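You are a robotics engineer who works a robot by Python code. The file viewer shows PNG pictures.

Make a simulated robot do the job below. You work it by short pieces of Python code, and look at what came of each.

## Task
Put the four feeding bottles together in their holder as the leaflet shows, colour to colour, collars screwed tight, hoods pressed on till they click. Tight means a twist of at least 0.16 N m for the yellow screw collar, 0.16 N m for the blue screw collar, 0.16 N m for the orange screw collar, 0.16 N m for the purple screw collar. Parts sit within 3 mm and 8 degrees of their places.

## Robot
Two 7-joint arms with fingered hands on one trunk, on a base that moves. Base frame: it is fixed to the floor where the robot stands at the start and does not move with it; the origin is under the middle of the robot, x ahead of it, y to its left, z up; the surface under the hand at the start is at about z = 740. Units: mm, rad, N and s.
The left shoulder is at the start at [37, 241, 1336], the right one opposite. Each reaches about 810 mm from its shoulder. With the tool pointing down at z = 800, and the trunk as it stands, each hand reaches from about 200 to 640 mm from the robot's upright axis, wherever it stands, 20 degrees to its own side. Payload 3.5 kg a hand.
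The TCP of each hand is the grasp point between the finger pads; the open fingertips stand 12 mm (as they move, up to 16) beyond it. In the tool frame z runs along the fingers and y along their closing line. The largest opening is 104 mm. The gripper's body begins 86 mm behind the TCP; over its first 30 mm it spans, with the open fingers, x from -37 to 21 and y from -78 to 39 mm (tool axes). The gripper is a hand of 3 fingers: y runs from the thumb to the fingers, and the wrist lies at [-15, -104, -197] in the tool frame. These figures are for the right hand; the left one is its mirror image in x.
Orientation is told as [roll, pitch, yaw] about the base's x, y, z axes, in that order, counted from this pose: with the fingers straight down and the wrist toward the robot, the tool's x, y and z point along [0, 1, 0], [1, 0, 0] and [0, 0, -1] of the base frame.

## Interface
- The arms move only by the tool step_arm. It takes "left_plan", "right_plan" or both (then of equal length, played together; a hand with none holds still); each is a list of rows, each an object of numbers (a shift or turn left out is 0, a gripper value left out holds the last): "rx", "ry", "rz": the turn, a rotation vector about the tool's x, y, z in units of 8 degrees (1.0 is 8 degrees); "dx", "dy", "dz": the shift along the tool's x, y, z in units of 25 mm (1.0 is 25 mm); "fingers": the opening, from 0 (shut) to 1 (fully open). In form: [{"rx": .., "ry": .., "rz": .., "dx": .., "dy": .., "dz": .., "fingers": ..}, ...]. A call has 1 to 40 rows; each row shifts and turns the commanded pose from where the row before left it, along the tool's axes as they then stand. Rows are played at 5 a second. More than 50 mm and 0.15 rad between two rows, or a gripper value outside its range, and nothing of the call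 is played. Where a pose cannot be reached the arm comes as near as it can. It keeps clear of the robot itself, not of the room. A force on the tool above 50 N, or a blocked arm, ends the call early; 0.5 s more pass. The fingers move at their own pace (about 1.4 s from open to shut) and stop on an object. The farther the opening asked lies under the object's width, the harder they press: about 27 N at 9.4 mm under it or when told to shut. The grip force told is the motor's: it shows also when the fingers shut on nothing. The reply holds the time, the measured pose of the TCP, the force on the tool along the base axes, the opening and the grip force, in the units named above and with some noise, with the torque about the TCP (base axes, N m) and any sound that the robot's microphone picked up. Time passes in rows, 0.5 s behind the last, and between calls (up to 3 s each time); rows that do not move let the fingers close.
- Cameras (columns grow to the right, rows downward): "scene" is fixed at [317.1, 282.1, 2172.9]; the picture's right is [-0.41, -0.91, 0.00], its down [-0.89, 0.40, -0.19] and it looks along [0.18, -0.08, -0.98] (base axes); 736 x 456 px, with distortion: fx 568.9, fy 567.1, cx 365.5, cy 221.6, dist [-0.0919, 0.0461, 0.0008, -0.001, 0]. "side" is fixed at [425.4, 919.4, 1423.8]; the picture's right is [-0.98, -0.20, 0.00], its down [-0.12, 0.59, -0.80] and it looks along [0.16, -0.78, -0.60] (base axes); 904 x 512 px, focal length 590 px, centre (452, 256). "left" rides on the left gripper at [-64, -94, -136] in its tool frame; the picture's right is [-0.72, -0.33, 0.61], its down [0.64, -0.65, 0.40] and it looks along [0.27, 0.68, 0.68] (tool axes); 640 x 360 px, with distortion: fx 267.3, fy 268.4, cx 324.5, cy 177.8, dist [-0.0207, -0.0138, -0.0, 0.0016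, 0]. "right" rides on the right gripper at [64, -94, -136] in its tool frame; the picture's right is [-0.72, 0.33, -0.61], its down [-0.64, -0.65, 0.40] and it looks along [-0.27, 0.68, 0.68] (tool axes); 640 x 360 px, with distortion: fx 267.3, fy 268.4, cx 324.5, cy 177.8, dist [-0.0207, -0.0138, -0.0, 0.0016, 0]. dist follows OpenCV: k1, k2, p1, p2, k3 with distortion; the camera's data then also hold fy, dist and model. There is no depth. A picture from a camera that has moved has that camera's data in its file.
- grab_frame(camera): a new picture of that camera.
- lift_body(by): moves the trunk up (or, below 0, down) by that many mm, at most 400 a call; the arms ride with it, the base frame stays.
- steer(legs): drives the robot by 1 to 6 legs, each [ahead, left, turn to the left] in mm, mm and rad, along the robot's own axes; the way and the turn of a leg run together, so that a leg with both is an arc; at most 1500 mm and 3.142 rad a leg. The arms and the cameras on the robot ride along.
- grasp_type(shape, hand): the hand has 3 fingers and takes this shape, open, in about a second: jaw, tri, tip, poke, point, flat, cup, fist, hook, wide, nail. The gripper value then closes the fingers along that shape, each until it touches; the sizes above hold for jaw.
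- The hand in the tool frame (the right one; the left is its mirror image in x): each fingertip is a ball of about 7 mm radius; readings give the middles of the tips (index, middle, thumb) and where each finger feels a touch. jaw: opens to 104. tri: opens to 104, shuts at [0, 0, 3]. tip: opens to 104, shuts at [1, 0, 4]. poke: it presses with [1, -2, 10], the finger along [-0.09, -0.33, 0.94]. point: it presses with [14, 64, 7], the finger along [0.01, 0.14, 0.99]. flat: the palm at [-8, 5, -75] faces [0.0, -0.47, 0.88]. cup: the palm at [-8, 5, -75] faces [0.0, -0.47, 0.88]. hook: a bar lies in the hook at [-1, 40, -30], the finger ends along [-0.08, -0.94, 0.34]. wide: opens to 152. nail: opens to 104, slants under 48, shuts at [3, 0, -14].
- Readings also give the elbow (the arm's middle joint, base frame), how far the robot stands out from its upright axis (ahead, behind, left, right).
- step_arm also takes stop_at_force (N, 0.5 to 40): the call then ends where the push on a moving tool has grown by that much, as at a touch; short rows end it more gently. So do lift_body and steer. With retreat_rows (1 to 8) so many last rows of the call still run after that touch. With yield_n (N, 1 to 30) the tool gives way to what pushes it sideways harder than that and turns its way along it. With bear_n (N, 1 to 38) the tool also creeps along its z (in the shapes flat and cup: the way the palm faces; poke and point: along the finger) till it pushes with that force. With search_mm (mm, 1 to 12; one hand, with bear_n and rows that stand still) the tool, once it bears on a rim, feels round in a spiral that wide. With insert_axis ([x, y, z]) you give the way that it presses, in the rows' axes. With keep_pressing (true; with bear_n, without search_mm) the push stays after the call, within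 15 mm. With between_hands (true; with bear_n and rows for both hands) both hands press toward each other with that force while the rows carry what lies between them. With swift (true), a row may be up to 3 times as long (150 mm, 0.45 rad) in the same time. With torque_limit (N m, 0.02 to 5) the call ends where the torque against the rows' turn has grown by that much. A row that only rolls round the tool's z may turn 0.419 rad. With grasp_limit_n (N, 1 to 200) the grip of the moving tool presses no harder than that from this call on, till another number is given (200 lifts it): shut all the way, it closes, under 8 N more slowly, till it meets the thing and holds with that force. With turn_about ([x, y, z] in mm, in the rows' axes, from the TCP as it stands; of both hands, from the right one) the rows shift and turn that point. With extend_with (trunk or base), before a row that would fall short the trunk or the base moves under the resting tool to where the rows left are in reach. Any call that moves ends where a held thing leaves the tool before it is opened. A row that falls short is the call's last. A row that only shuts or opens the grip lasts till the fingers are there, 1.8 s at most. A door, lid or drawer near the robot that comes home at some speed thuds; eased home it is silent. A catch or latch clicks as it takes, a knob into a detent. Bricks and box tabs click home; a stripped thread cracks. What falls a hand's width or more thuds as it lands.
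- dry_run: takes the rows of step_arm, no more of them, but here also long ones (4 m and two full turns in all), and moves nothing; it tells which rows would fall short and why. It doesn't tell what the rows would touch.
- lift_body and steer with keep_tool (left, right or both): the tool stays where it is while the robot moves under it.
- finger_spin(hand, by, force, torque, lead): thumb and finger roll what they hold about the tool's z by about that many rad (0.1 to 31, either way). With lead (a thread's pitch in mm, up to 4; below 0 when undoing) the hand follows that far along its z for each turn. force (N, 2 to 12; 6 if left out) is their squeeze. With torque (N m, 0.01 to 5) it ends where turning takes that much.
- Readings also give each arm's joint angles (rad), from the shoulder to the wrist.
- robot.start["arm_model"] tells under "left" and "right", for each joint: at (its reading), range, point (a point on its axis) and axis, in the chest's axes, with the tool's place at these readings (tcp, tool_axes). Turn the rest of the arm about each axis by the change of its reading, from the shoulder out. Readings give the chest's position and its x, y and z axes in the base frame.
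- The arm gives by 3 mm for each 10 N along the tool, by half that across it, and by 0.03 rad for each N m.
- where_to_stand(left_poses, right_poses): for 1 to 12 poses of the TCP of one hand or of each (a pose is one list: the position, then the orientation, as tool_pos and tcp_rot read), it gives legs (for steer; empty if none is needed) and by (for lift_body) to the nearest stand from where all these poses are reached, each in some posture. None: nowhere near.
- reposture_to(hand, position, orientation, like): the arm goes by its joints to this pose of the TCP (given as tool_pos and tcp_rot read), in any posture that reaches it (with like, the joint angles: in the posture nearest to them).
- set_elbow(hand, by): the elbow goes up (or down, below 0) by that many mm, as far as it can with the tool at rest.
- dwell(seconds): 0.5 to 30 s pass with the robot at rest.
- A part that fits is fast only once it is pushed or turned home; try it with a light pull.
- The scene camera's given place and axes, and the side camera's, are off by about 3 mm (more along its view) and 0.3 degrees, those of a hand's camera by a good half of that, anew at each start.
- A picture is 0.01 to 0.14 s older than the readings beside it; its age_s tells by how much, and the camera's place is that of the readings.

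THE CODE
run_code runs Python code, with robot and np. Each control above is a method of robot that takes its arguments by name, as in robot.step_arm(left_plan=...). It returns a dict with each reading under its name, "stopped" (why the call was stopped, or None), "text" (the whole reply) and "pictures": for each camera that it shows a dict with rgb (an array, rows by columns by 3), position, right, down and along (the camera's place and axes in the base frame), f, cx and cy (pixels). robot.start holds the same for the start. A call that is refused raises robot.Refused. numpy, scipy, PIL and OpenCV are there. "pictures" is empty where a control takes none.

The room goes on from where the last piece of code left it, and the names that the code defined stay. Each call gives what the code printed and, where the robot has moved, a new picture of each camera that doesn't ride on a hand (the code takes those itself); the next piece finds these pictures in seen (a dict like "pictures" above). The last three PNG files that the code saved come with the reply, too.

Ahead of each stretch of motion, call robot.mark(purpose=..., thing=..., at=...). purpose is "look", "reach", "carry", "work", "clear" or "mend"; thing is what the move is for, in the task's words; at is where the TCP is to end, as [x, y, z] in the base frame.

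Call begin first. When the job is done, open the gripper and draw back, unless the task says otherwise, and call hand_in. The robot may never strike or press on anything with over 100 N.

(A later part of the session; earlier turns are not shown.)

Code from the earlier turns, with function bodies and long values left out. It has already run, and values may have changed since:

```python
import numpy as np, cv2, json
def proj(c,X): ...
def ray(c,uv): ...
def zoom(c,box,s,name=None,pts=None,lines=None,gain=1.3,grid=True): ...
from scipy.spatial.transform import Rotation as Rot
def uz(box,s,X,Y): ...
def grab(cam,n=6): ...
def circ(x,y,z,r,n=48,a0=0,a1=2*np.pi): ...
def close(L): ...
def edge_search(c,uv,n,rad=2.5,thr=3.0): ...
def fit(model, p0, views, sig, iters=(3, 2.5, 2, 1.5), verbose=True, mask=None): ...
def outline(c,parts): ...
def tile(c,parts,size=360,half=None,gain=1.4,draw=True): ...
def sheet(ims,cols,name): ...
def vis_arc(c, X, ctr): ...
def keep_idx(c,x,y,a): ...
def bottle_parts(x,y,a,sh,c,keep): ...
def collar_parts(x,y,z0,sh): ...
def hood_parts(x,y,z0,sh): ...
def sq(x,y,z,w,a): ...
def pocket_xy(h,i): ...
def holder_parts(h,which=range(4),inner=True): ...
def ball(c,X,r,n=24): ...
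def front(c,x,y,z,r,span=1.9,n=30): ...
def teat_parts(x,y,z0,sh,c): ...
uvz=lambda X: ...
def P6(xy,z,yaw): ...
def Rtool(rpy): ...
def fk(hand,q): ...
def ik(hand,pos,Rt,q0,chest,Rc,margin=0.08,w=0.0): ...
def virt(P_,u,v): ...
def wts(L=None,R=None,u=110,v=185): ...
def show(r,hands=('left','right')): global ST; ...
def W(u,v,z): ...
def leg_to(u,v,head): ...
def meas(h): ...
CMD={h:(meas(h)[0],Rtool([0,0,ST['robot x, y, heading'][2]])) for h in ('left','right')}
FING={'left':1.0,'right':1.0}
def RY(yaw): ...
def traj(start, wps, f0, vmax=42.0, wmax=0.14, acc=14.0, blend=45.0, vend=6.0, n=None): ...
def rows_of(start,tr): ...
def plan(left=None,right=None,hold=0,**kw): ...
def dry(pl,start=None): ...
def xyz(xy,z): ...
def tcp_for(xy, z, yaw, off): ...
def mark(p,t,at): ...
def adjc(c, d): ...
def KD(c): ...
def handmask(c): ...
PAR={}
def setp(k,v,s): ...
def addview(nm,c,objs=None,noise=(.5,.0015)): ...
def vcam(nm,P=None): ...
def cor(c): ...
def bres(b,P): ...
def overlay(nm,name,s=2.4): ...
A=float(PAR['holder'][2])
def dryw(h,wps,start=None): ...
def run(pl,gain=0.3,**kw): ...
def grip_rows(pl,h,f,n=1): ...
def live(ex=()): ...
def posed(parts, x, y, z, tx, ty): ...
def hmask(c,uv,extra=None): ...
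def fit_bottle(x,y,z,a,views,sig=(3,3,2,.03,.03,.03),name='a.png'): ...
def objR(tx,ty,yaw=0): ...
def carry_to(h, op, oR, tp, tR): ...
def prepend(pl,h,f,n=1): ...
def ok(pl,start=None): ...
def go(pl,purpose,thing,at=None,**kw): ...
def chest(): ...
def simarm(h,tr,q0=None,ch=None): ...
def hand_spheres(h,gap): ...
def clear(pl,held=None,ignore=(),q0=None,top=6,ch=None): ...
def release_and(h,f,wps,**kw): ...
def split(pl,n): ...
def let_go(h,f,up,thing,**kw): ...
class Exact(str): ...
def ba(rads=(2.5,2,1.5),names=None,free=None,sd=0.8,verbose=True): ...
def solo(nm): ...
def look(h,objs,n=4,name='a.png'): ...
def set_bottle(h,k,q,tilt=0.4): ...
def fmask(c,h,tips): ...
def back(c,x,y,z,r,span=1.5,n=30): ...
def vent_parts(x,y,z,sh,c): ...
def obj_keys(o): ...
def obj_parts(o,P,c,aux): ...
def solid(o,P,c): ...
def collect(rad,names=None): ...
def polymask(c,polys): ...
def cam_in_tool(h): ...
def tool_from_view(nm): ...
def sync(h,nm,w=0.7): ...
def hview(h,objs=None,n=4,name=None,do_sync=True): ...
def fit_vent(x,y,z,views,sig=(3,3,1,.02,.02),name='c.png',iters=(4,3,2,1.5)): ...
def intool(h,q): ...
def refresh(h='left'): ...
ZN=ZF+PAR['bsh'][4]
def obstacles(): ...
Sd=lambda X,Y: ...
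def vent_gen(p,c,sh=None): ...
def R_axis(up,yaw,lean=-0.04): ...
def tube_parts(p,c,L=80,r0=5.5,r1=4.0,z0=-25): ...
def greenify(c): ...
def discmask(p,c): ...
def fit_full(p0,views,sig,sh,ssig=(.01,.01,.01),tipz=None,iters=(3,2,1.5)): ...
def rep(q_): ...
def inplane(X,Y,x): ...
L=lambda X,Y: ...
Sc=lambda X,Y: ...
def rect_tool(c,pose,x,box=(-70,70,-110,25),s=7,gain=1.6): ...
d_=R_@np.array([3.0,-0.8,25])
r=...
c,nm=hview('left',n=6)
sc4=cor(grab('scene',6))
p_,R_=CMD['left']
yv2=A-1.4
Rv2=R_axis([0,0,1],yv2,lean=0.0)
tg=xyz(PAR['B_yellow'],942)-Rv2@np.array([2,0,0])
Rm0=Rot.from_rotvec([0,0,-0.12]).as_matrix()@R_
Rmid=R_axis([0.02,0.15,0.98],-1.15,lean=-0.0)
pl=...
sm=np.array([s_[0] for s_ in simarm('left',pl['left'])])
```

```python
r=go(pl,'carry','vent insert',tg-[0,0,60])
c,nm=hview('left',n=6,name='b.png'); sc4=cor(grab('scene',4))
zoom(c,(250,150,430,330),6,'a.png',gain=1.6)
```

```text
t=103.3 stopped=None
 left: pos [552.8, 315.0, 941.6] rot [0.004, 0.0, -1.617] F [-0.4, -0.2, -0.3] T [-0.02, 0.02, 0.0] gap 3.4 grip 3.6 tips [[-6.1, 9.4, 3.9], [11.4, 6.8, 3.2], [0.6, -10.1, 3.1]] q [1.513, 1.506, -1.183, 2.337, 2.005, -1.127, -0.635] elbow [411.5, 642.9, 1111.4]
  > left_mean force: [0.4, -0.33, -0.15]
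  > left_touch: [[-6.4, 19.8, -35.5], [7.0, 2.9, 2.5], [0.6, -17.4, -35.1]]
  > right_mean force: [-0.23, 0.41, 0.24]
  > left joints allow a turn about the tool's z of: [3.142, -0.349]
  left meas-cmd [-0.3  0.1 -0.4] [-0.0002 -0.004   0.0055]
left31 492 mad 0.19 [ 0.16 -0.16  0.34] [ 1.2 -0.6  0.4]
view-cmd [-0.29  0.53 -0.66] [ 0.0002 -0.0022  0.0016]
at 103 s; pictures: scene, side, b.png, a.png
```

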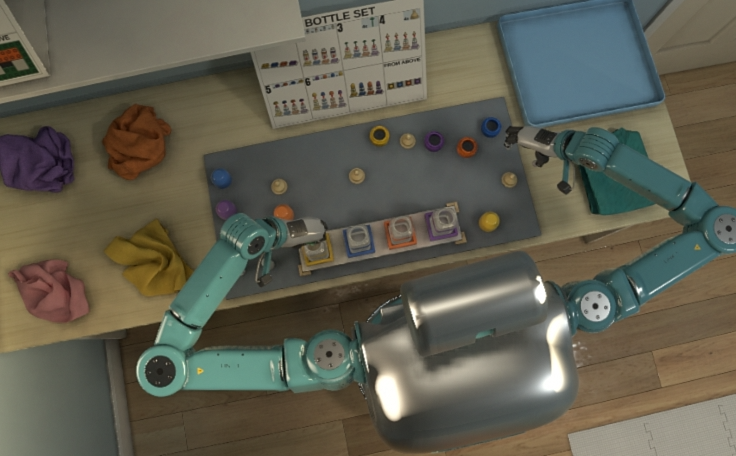

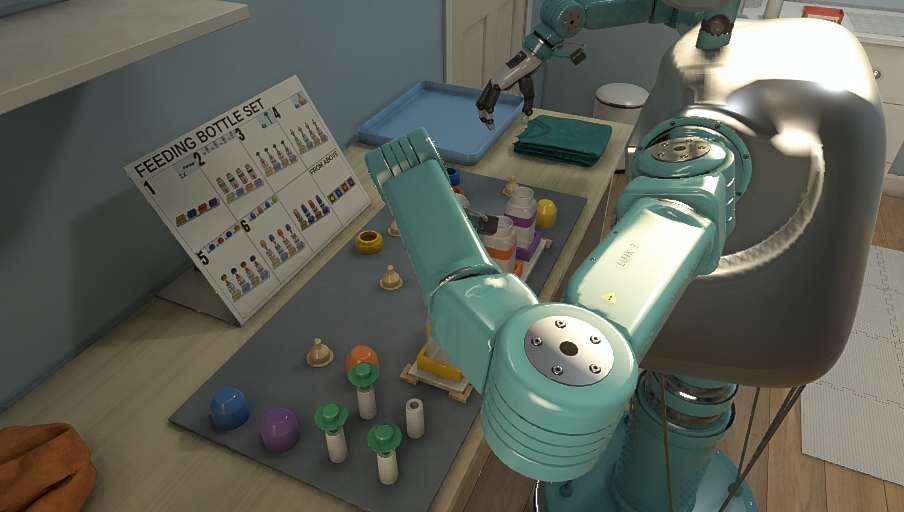

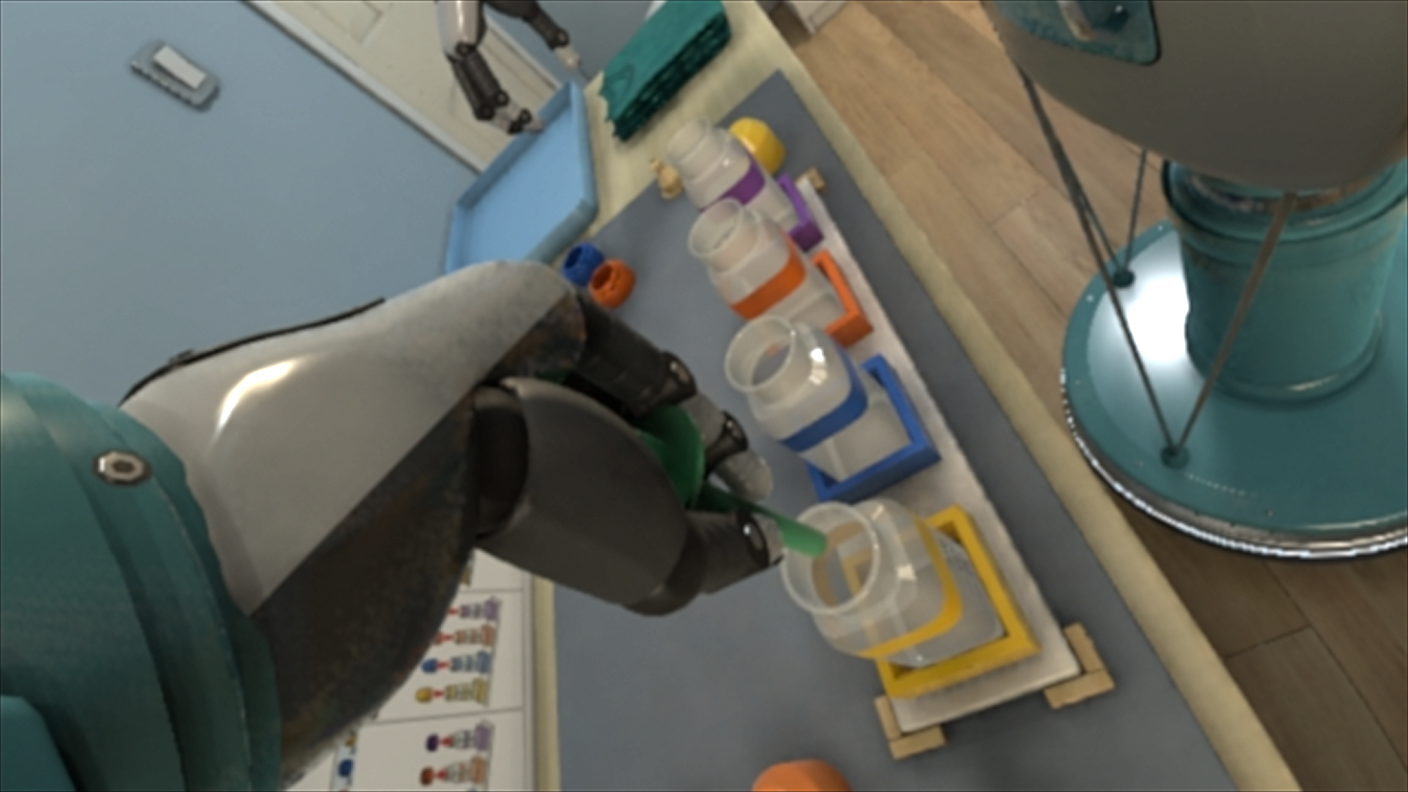

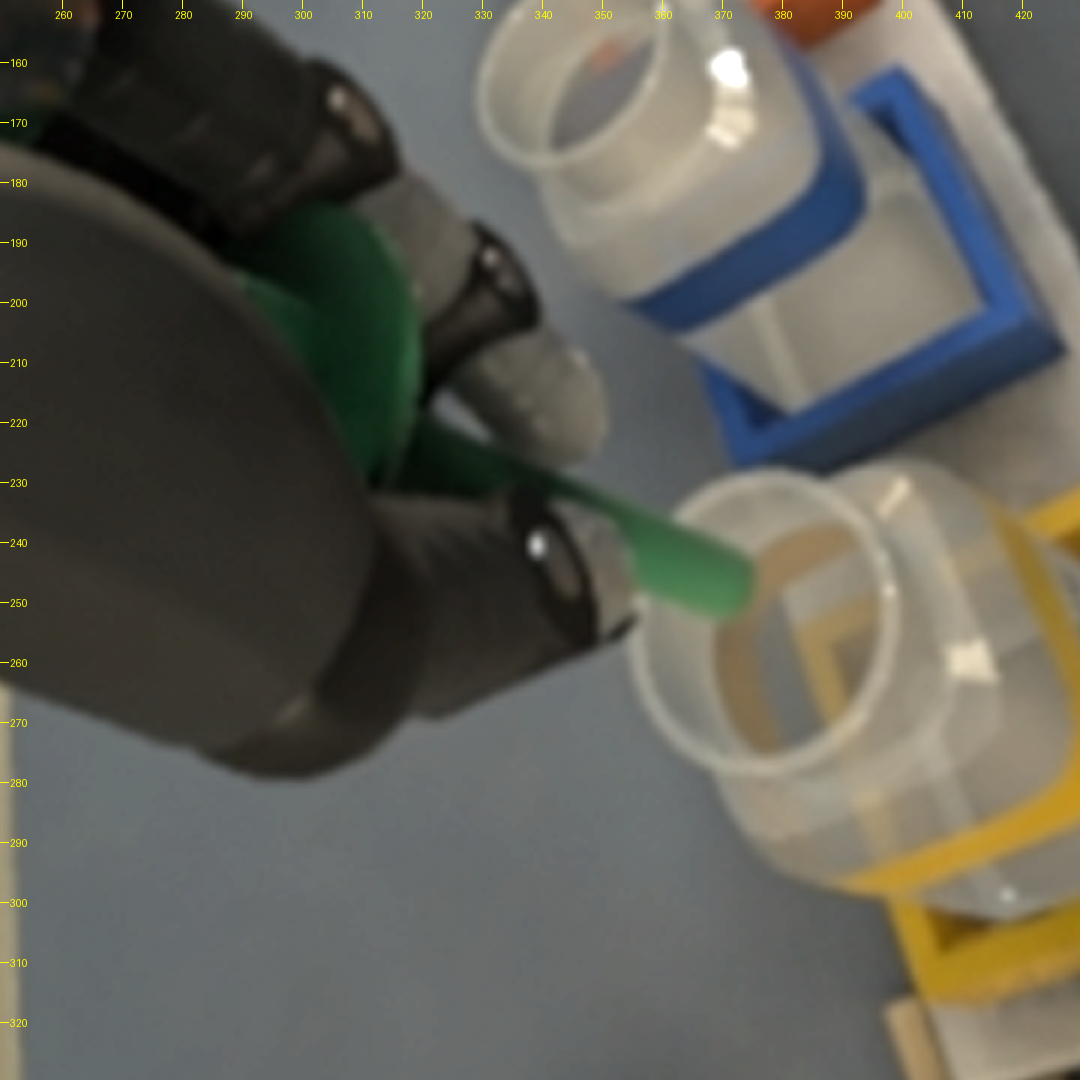

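```python
tg=xyz(PAR['B_yellow'],897.5)-Rv2@np.array([2.3,0.5,0])
pl=plan(left=[(tg,Rv2,None)],vmax=14,acc=7)
for f in (0.09,0.13,0.17,0.21,0.245,0.28,0.315,0.315): pl['left'].append((tg,Rv2,f))
r=go(pl,'carry','vent insert',tg-[0,0,20],stop_at_force=3)
c,nm=hview('left',n=6); 
zoom(c,(250,150,430,330),6,'a.png',gain=1.6)
```

```text
t=108.0 stopped=None
 left: pos [552.7, 316.2, 898.2] rot [0.003, -0.001, -1.626] F [-0.2, -0.2, -0.8] T [-0.02, -0.01, 0.0] gap 33.0 grip 0.0 tips [[-5.9, 23.5, 3.4], [11.4, 23.4, 3.7], [0.0, -23.9, 2.9]] q [1.408, 1.508, -1.251, 2.337, 1.913, -1.021, -0.702] elbow [406.7, 647.2, 1103.4]
  > left_mean force: [-0.16, -0.08, -0.06]
  > right_mean force: [0.14, 0.02, -0.01]
  > left joints allow a turn about the tool's z of: [3.142, -0.349]
  left meas-cmd [-0.1  0.8  0.7] [-0.0012 -0.0029 -0.0035]
left32 498 mad 0.19 [-0.06  0.81  0.74] [-2.1 -0.9  1.5]
view-cmd [-0.4  -0.15 -0.01] [-0.0004 -0.0028 -0.0036]
at 108 s; pictures: scene, side, a.png
```

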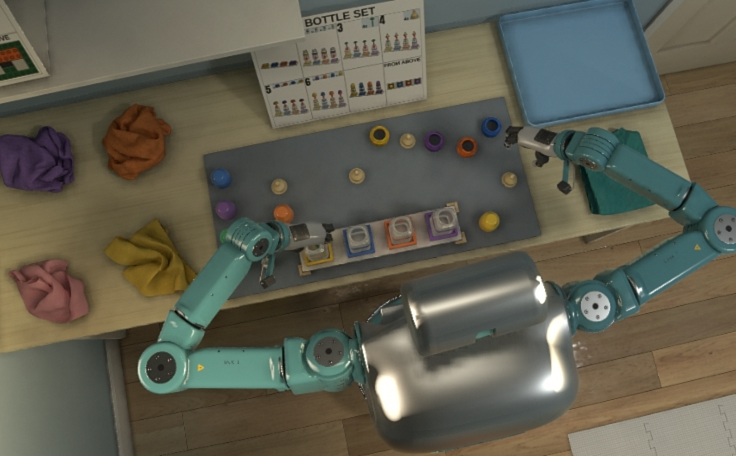

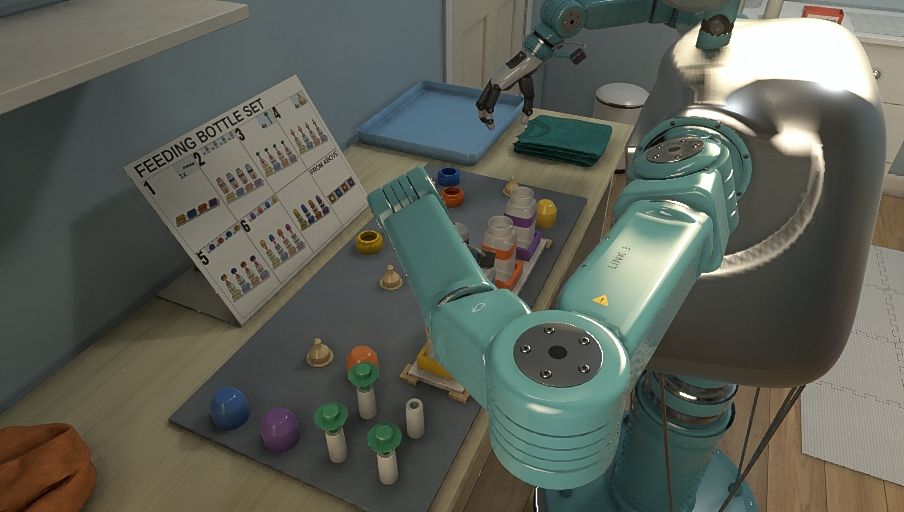

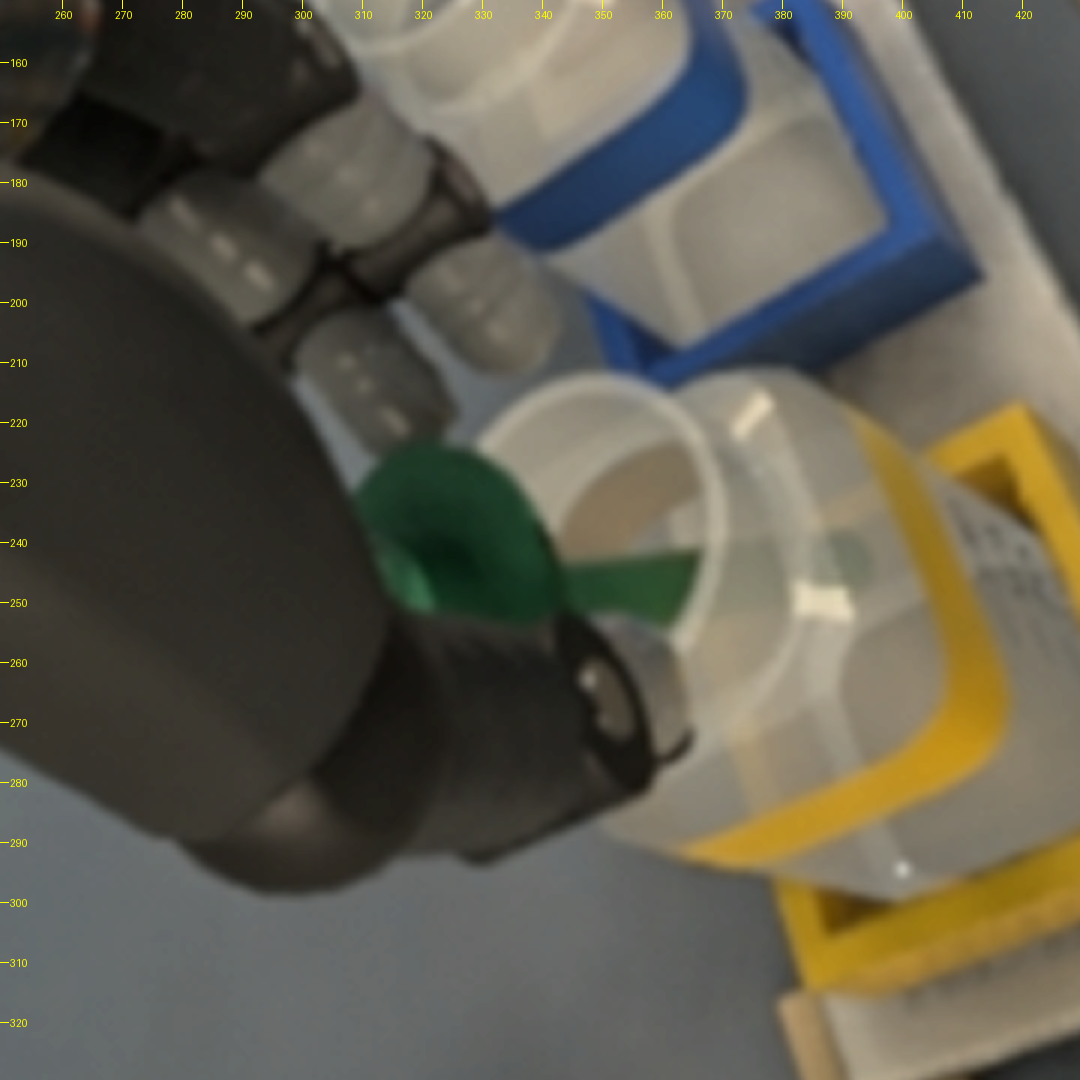

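```python
p_,R_=CMD['left']; Bc=xyz(PAR['B_yellow'],ZN)
best=[]
o,d=ray(c,(390.5,243.0)); o2,d2=ray(c,(346,249.6))
for zt in (800,805,810,815,820,825,830):
    T=o+d*(zt-o[2])/d[2]
    # point on the second ray such that the line leaves the neck near its rim
    for z2 in np.arange(872,892,2.):
        M=o2+d2*(z2-o2[2])/d2[2]; ax=(M-T)/np.linalg.norm(M-T); Dd=T+ax*80; at=T+ax*(ZN-T[2])/ax[2]
        best.append((zt,z2,T,Dd,ax,np.linalg.norm((at-Bc)[:2])))
def discfit(D0,ax):
    th=np.arccos(ax[2]); return np.r_[D0,ax[:2]/np.linalg.norm(ax[:2])*th]
edge=np.array([uz((250,150),6,X,Y) for X,Y in [(357,492),(385,455),(425,440),(465,452),(505,487),(540,535),(560,580)]])
sc_=[]
for b in best:
    q_=discfit(b[3],b[4]); uv=proj(c,vent_gen(q_,c,[20.5,9.5,10])[0][1]); hull=cv2.convexHull(uv.astype(np.float32))
    e=np.array([cv2.pointPolygonTest(hull,(float(a),float(b_)),True) for a,b_ in edge]); sc_.append(np.sqrt((e**2).mean()))
for i in np.argsort(sc_)[:8]:
    b=best[i]; print(round(sc_[i],2),b[0],b[1],'tip',(b[2]-Bc).round(1),'disc',(b[3]-Bc).round(1),'ax',b[4].round(2),'r at rim',round(b[5],1),'tool',(R_.T@(b[3]-p_)).round(1))
b=best[int(np.argmin(sc_))]; q_=discfit(b[3],b[4])
zoom(c,(280,190,420,310),8,'a.png',gain=1.8,lines=outline(c,vent_gen(q_,c,[20.5,9.5,10])+tube_parts(q_,c,80,5.3,5.3,-3)+[('loop',circ(*Bc,19.6)),('loop',circ(*Bc,17.5))]))
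C={n:grab(n,4) for n in ('side','scene')}
zoom(C['scene'],(280,205,360,280),12,'b.png',gain=1.4); zoom(C['side'],(400,220,520,380),7,'c.png')
```

```text
1.16 820 872.0 tip [-10.6  -7.4 -63.7] disc [15.2  3.8 11.2] ax [0.32 0.14 0.94] r at rim 11.6 tool [17.6 -4.1  2.9]
2.02 825 876.0 tip [-11.8  -4.9 -58.7] disc [13.8  6.5 16.2] ax [0.32 0.14 0.94] r at rim 9.2 tool [16.  -6.6 -2.2]
2.66 825 878.0 tip [-11.8  -4.9 -58.7] disc [11.8  7.8 16.7] ax [0.3  0.16 0.94] r at rim 8.2 tool [13.9 -7.8 -2.6]
2.7 820 874.0 tip [-10.6  -7.4 -63.7] disc [13.2  5.2 11.6] ax [0.3  0.16 0.94] r at rim 10.1 tool [15.5 -5.3  2.4]
3.11 830 882.0 tip [-13.1  -2.4 -53.7] disc [10.3 10.5 21.7] ax [0.29 0.16 0.94] r at rim 7.6 tool [ 12.3 -10.4  -7.7]
3.12 830 880.0 tip [-13.1  -2.4 -53.7] disc [12.4  9.1 21.3] ax [0.32 0.14 0.94] r at rim 7.8 tool [14.5 -9.1 -7.2]
3.51 825 874.0 tip [-11.8  -4.9 -58.7] disc [15.9  5.  15.7] ax [0.35 0.12 0.93] r at rim 10.5 tool [18.3 -5.3 -1.6]
4.41 825 880.0 tip [-11.8  -4.9 -58.7] disc [ 9.8  9.1 17. ] ax [0.27 0.17 0.95] r at rim 7.7 tool [11.9 -9.  -3. ]
at 108 s; pictures: a.png, b.png, c.png
```

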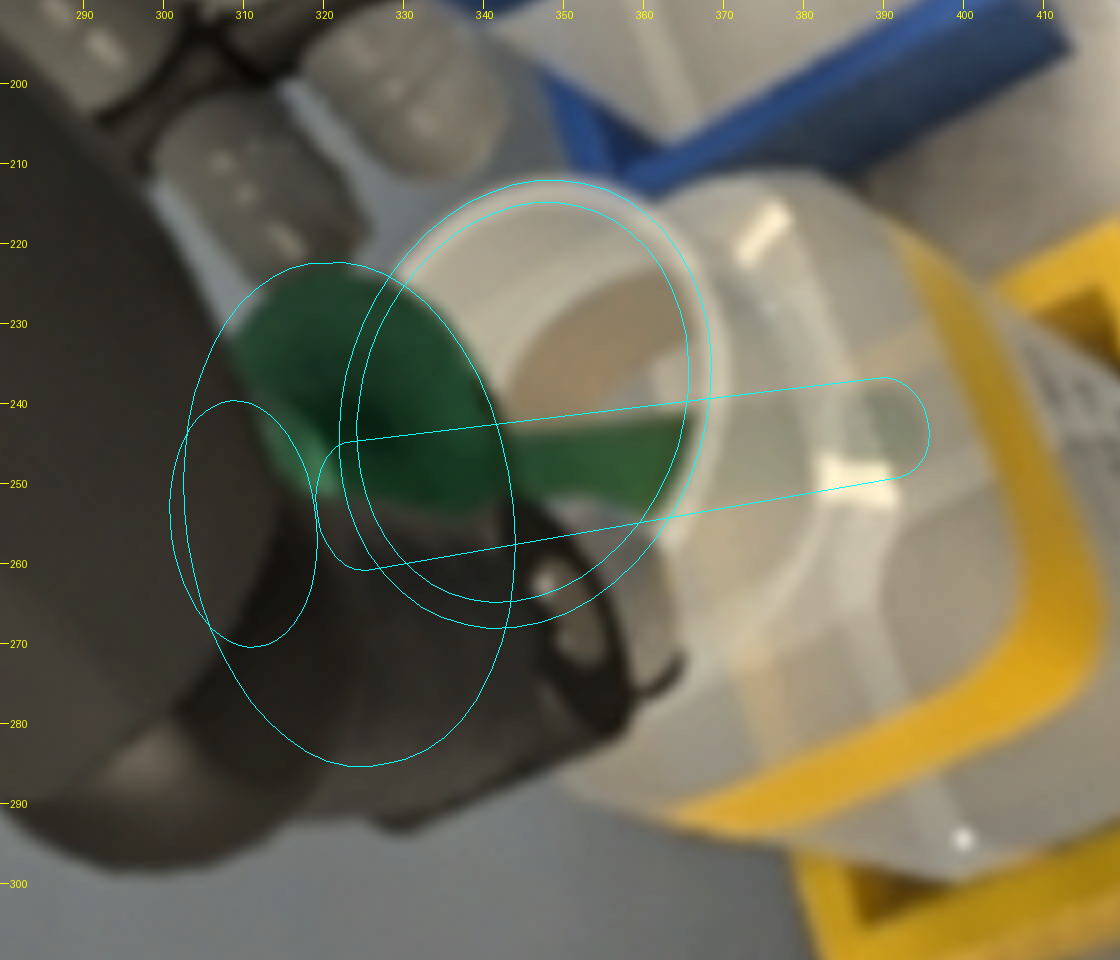

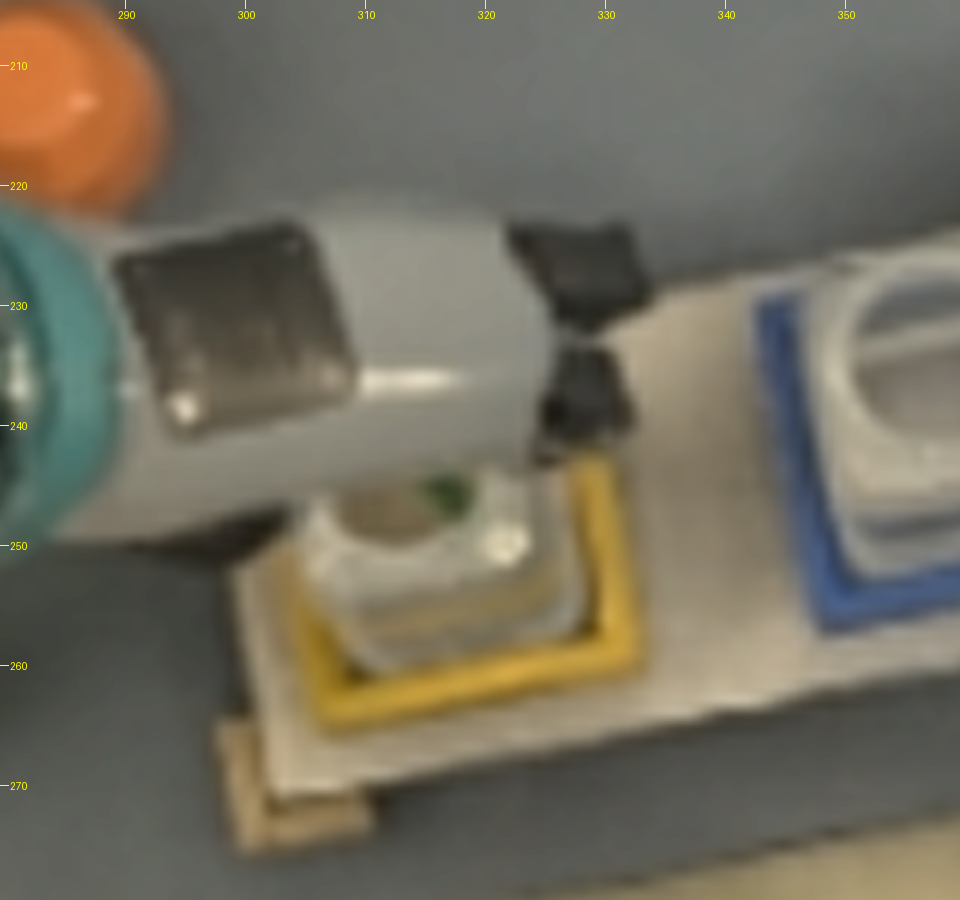

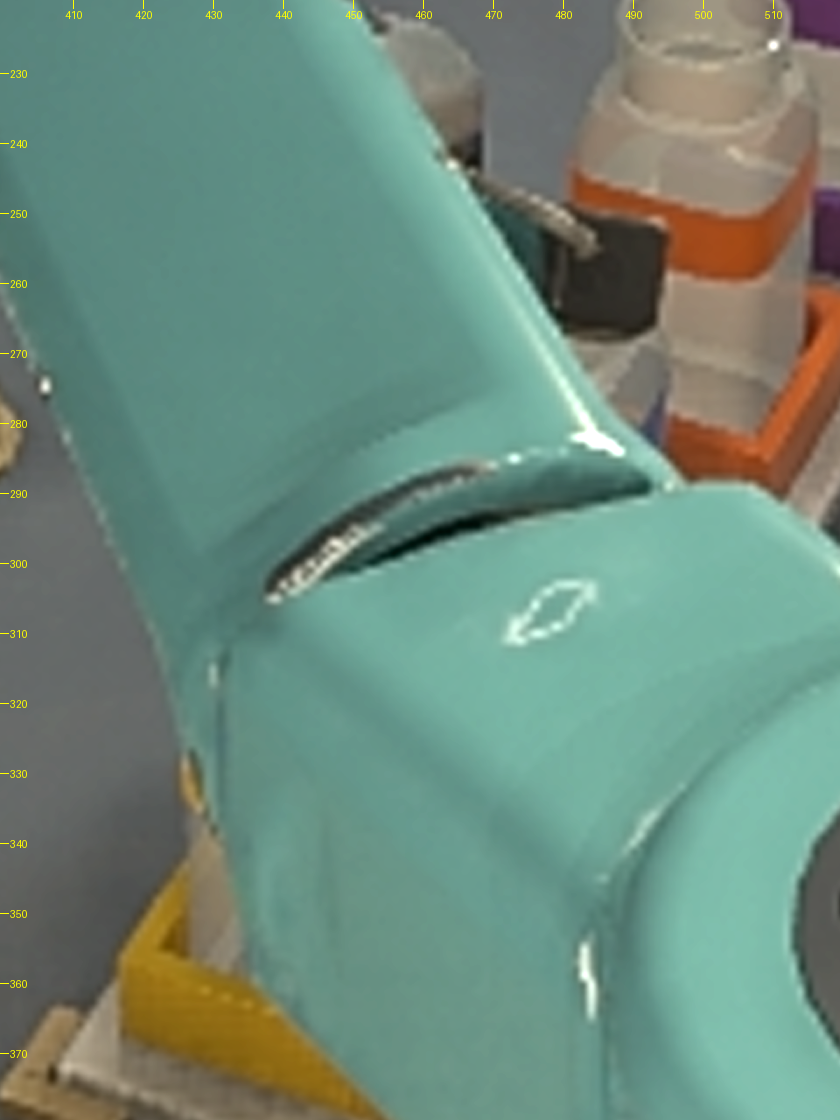

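```python
p_,R_=CMD['left']
pl={'left':[(p_+R_@np.array([-1,0,0]),R_,0.36),(p_+R_@np.array([-2,0,0]),R_,0.42),(p_+R_@np.array([-2,0,0]),R_,0.48),(p_+R_@np.array([0,0,-5]),R_,0.48),(p_+R_@np.array([6,0,-14]),R_,0.48),(p_+R_@np.array([10,-1,-20]),R_,0.40),(p_+R_@np.array([10,-1,-20]),R_,0.30)]}
r=go(pl,'mend','vent insert')
c,nm=hview('left',n=6); 
zoom(c,(280,170,430,320),7,'a.png',gain=1.6,lines=outline(c,[('loop',circ(*Bc,19.6))]))
```

```text
t=111.5 stopped=None
 left: pos [563.5, 314.6, 917.1] rot [0.003, -0.001, -1.626] F [0.6, -0.4, 0.0] T [-0.02, 0.03, -0.02] gap 31.8 grip 0.1 tips [[-6.2, 22.2, 3.4], [11.4, 23.4, 3.7], [0.0, -22.9, 3.1]] q [1.445, 1.485, -1.206, 2.299, 1.962, -1.086, -0.691] elbow [414.6, 644.6, 1105.2]
  > left joints allow a turn about the tool's z of: [3.142, -0.524]
  left meas-cmd [ 1.  -1.4 -0.6] [-0.0005 -0.0001  0.0001]
left33 493 mad 0.19 [-0.62  0.83 -0.43] [-1.3 -1.9  0.9]
view-cmd [-0.33  0.48 -0.15] [-0.0004 -0.0013 -0.0012]
at 112 s; pictures: scene, side, a.png
```

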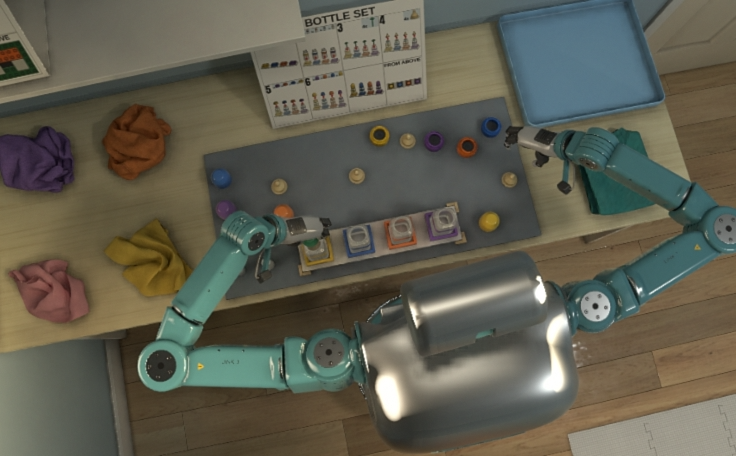

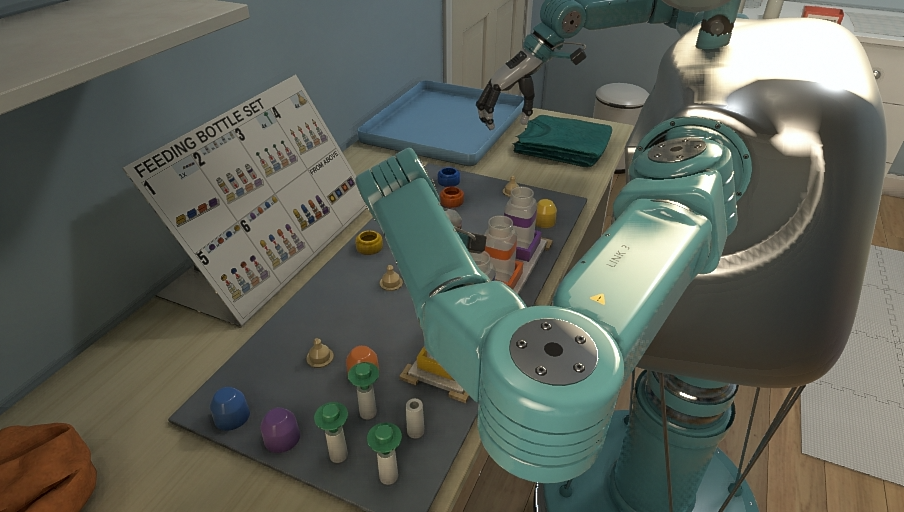

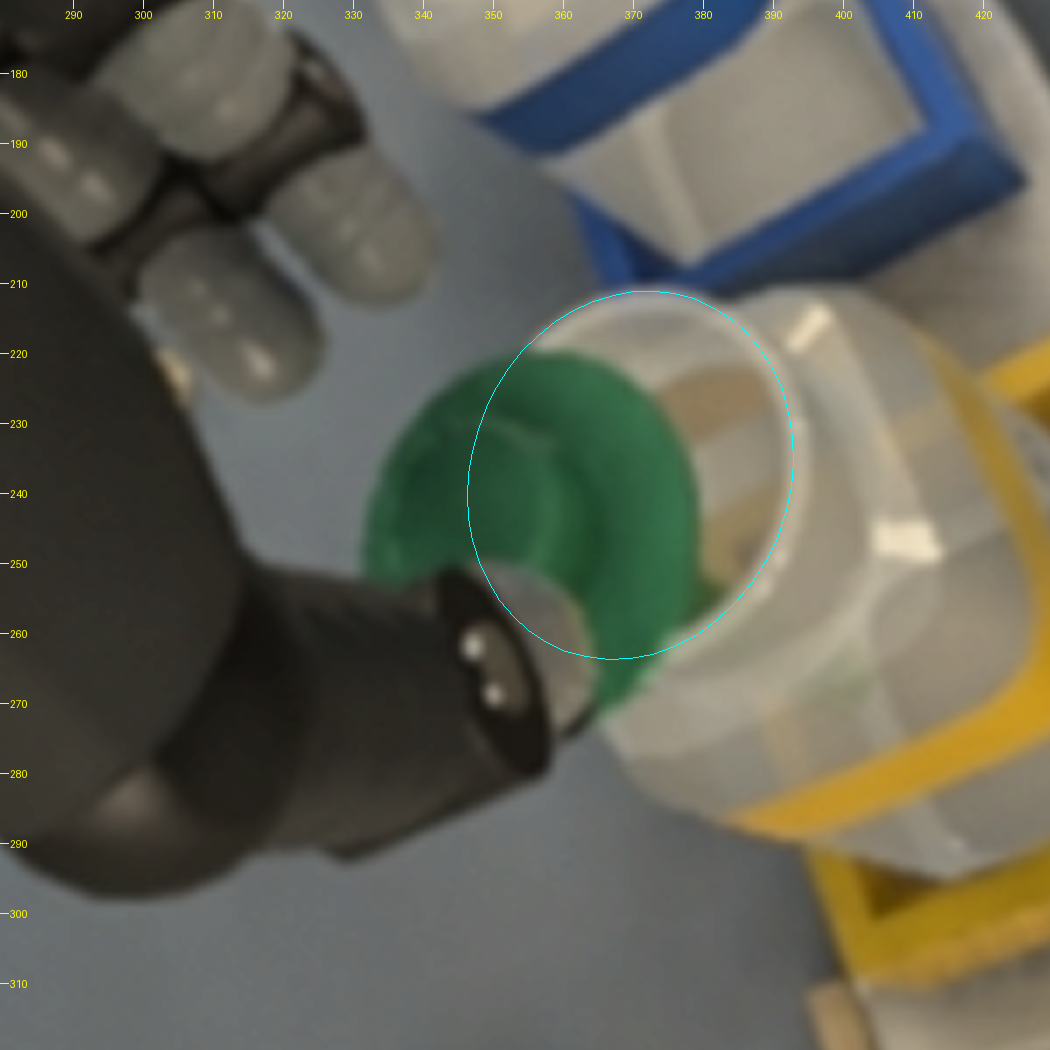

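```python
import inspect
cL,nm=hview('left',n=6)
cs=cor(grab('scene')); cd=cor(grab('side'))
print(nm, cL.keys())
from PIL import Image
Image.fromarray(np.clip(cL['rgb'].astype(float)*1.4,0,255).astype(np.uint8)).resize((1280,720),Image.BICUBIC).save('a.png')
Image.fromarray(np.clip(cs['rgb'].astype(float)*1.2,0,255).astype(np.uint8)).resize((1472,912),Image.BICUBIC).save('b.png')
Image.fromarray(np.clip(cd['rgb'].astype(float)*1.2,0,255).astype(np.uint8)).resize((1808,1024),Image.BICUBIC).save('c.png')
```

```text
left34 491 mad 0.19 [-0.64  0.85 -0.4 ] [-1.3 -1.9  0.8]
view-cmd [-0.08  0.13 -0.07] [-0.0001 -0.0003 -0.0004]
left34 dict_keys(['position', 'right', 'down', 'along', 'f', 'cx', 'cy', 'fy', 'dist', 'model', 'age_s', 'rgb', 'sd', 'name', 'mask', '_f'])
at 112 s; pictures: a.png, b.png, c.png
```

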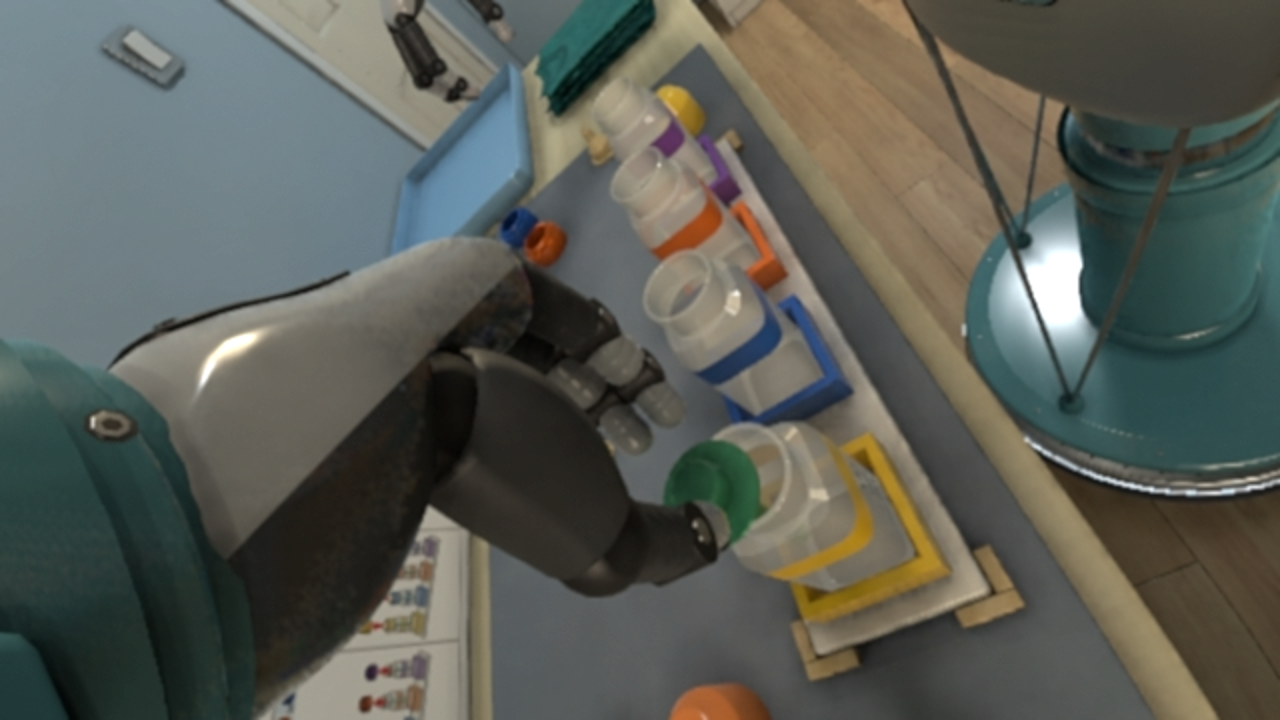

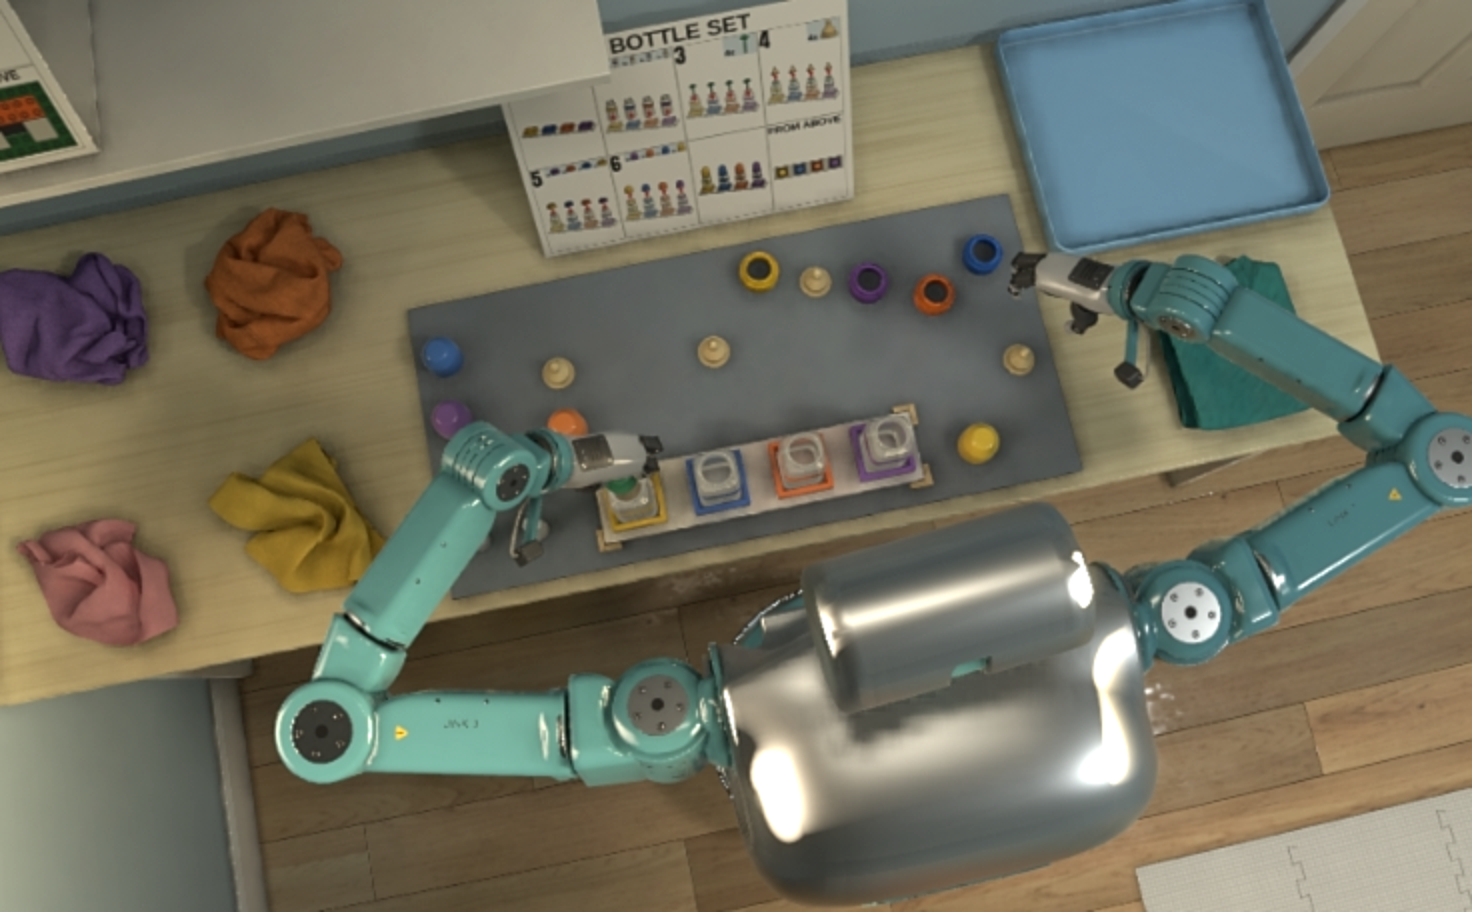

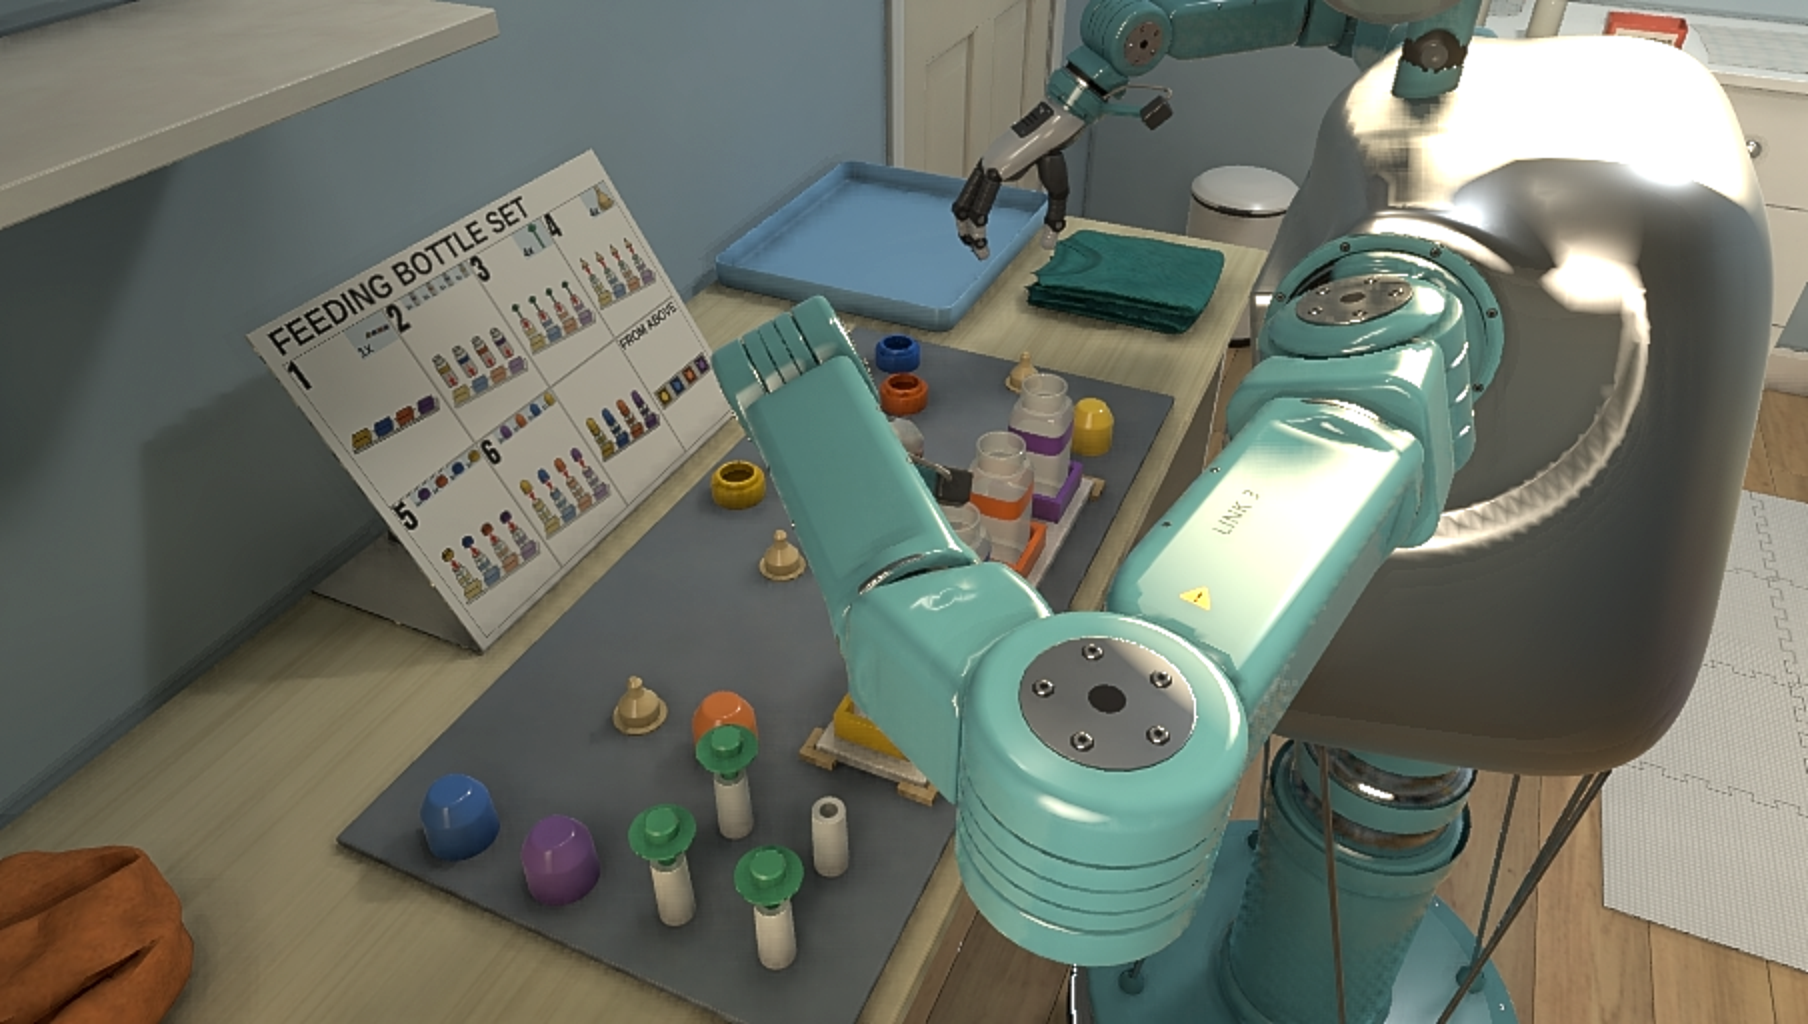

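```python
q=fit_vent(566,317,886,[cL],sig=(4,4,.3,.003,.003),name=None); print(q.round(2))
m=lambda p,c:posed(vent_parts(p[0],p[1],p[2],PAR['vsh'],c),*p[:5])
neck=[('loop',circ(554.94,314.84,883.7,19.6)),('loop',circ(554.94,314.84,883.7,17.5))]
sheet([tile(cL,m(q,cL)+neck,size=640,gain=1.9),tile(cL,m(q,cL)+neck,size=640,gain=1.9,draw=False),tile(cs,m(q,cs)+neck,size=640,gain=1.5),tile(cs,m(q,cs)+neck,size=640,gain=1.5,draw=False)],2,'a.png')
intool('left',q)
# the vents in stands from the side camera
zoom(cd,(300,340,440,500),7,'b.png',gain=1.5)
```

```text
[568.   314.5  886.28  -0.     0.  ]
in tool [ 5.46  1.17 31.14] [ 0.002 -0.002 -1.   ]
at 112 s; pictures: a.png, b.png
```

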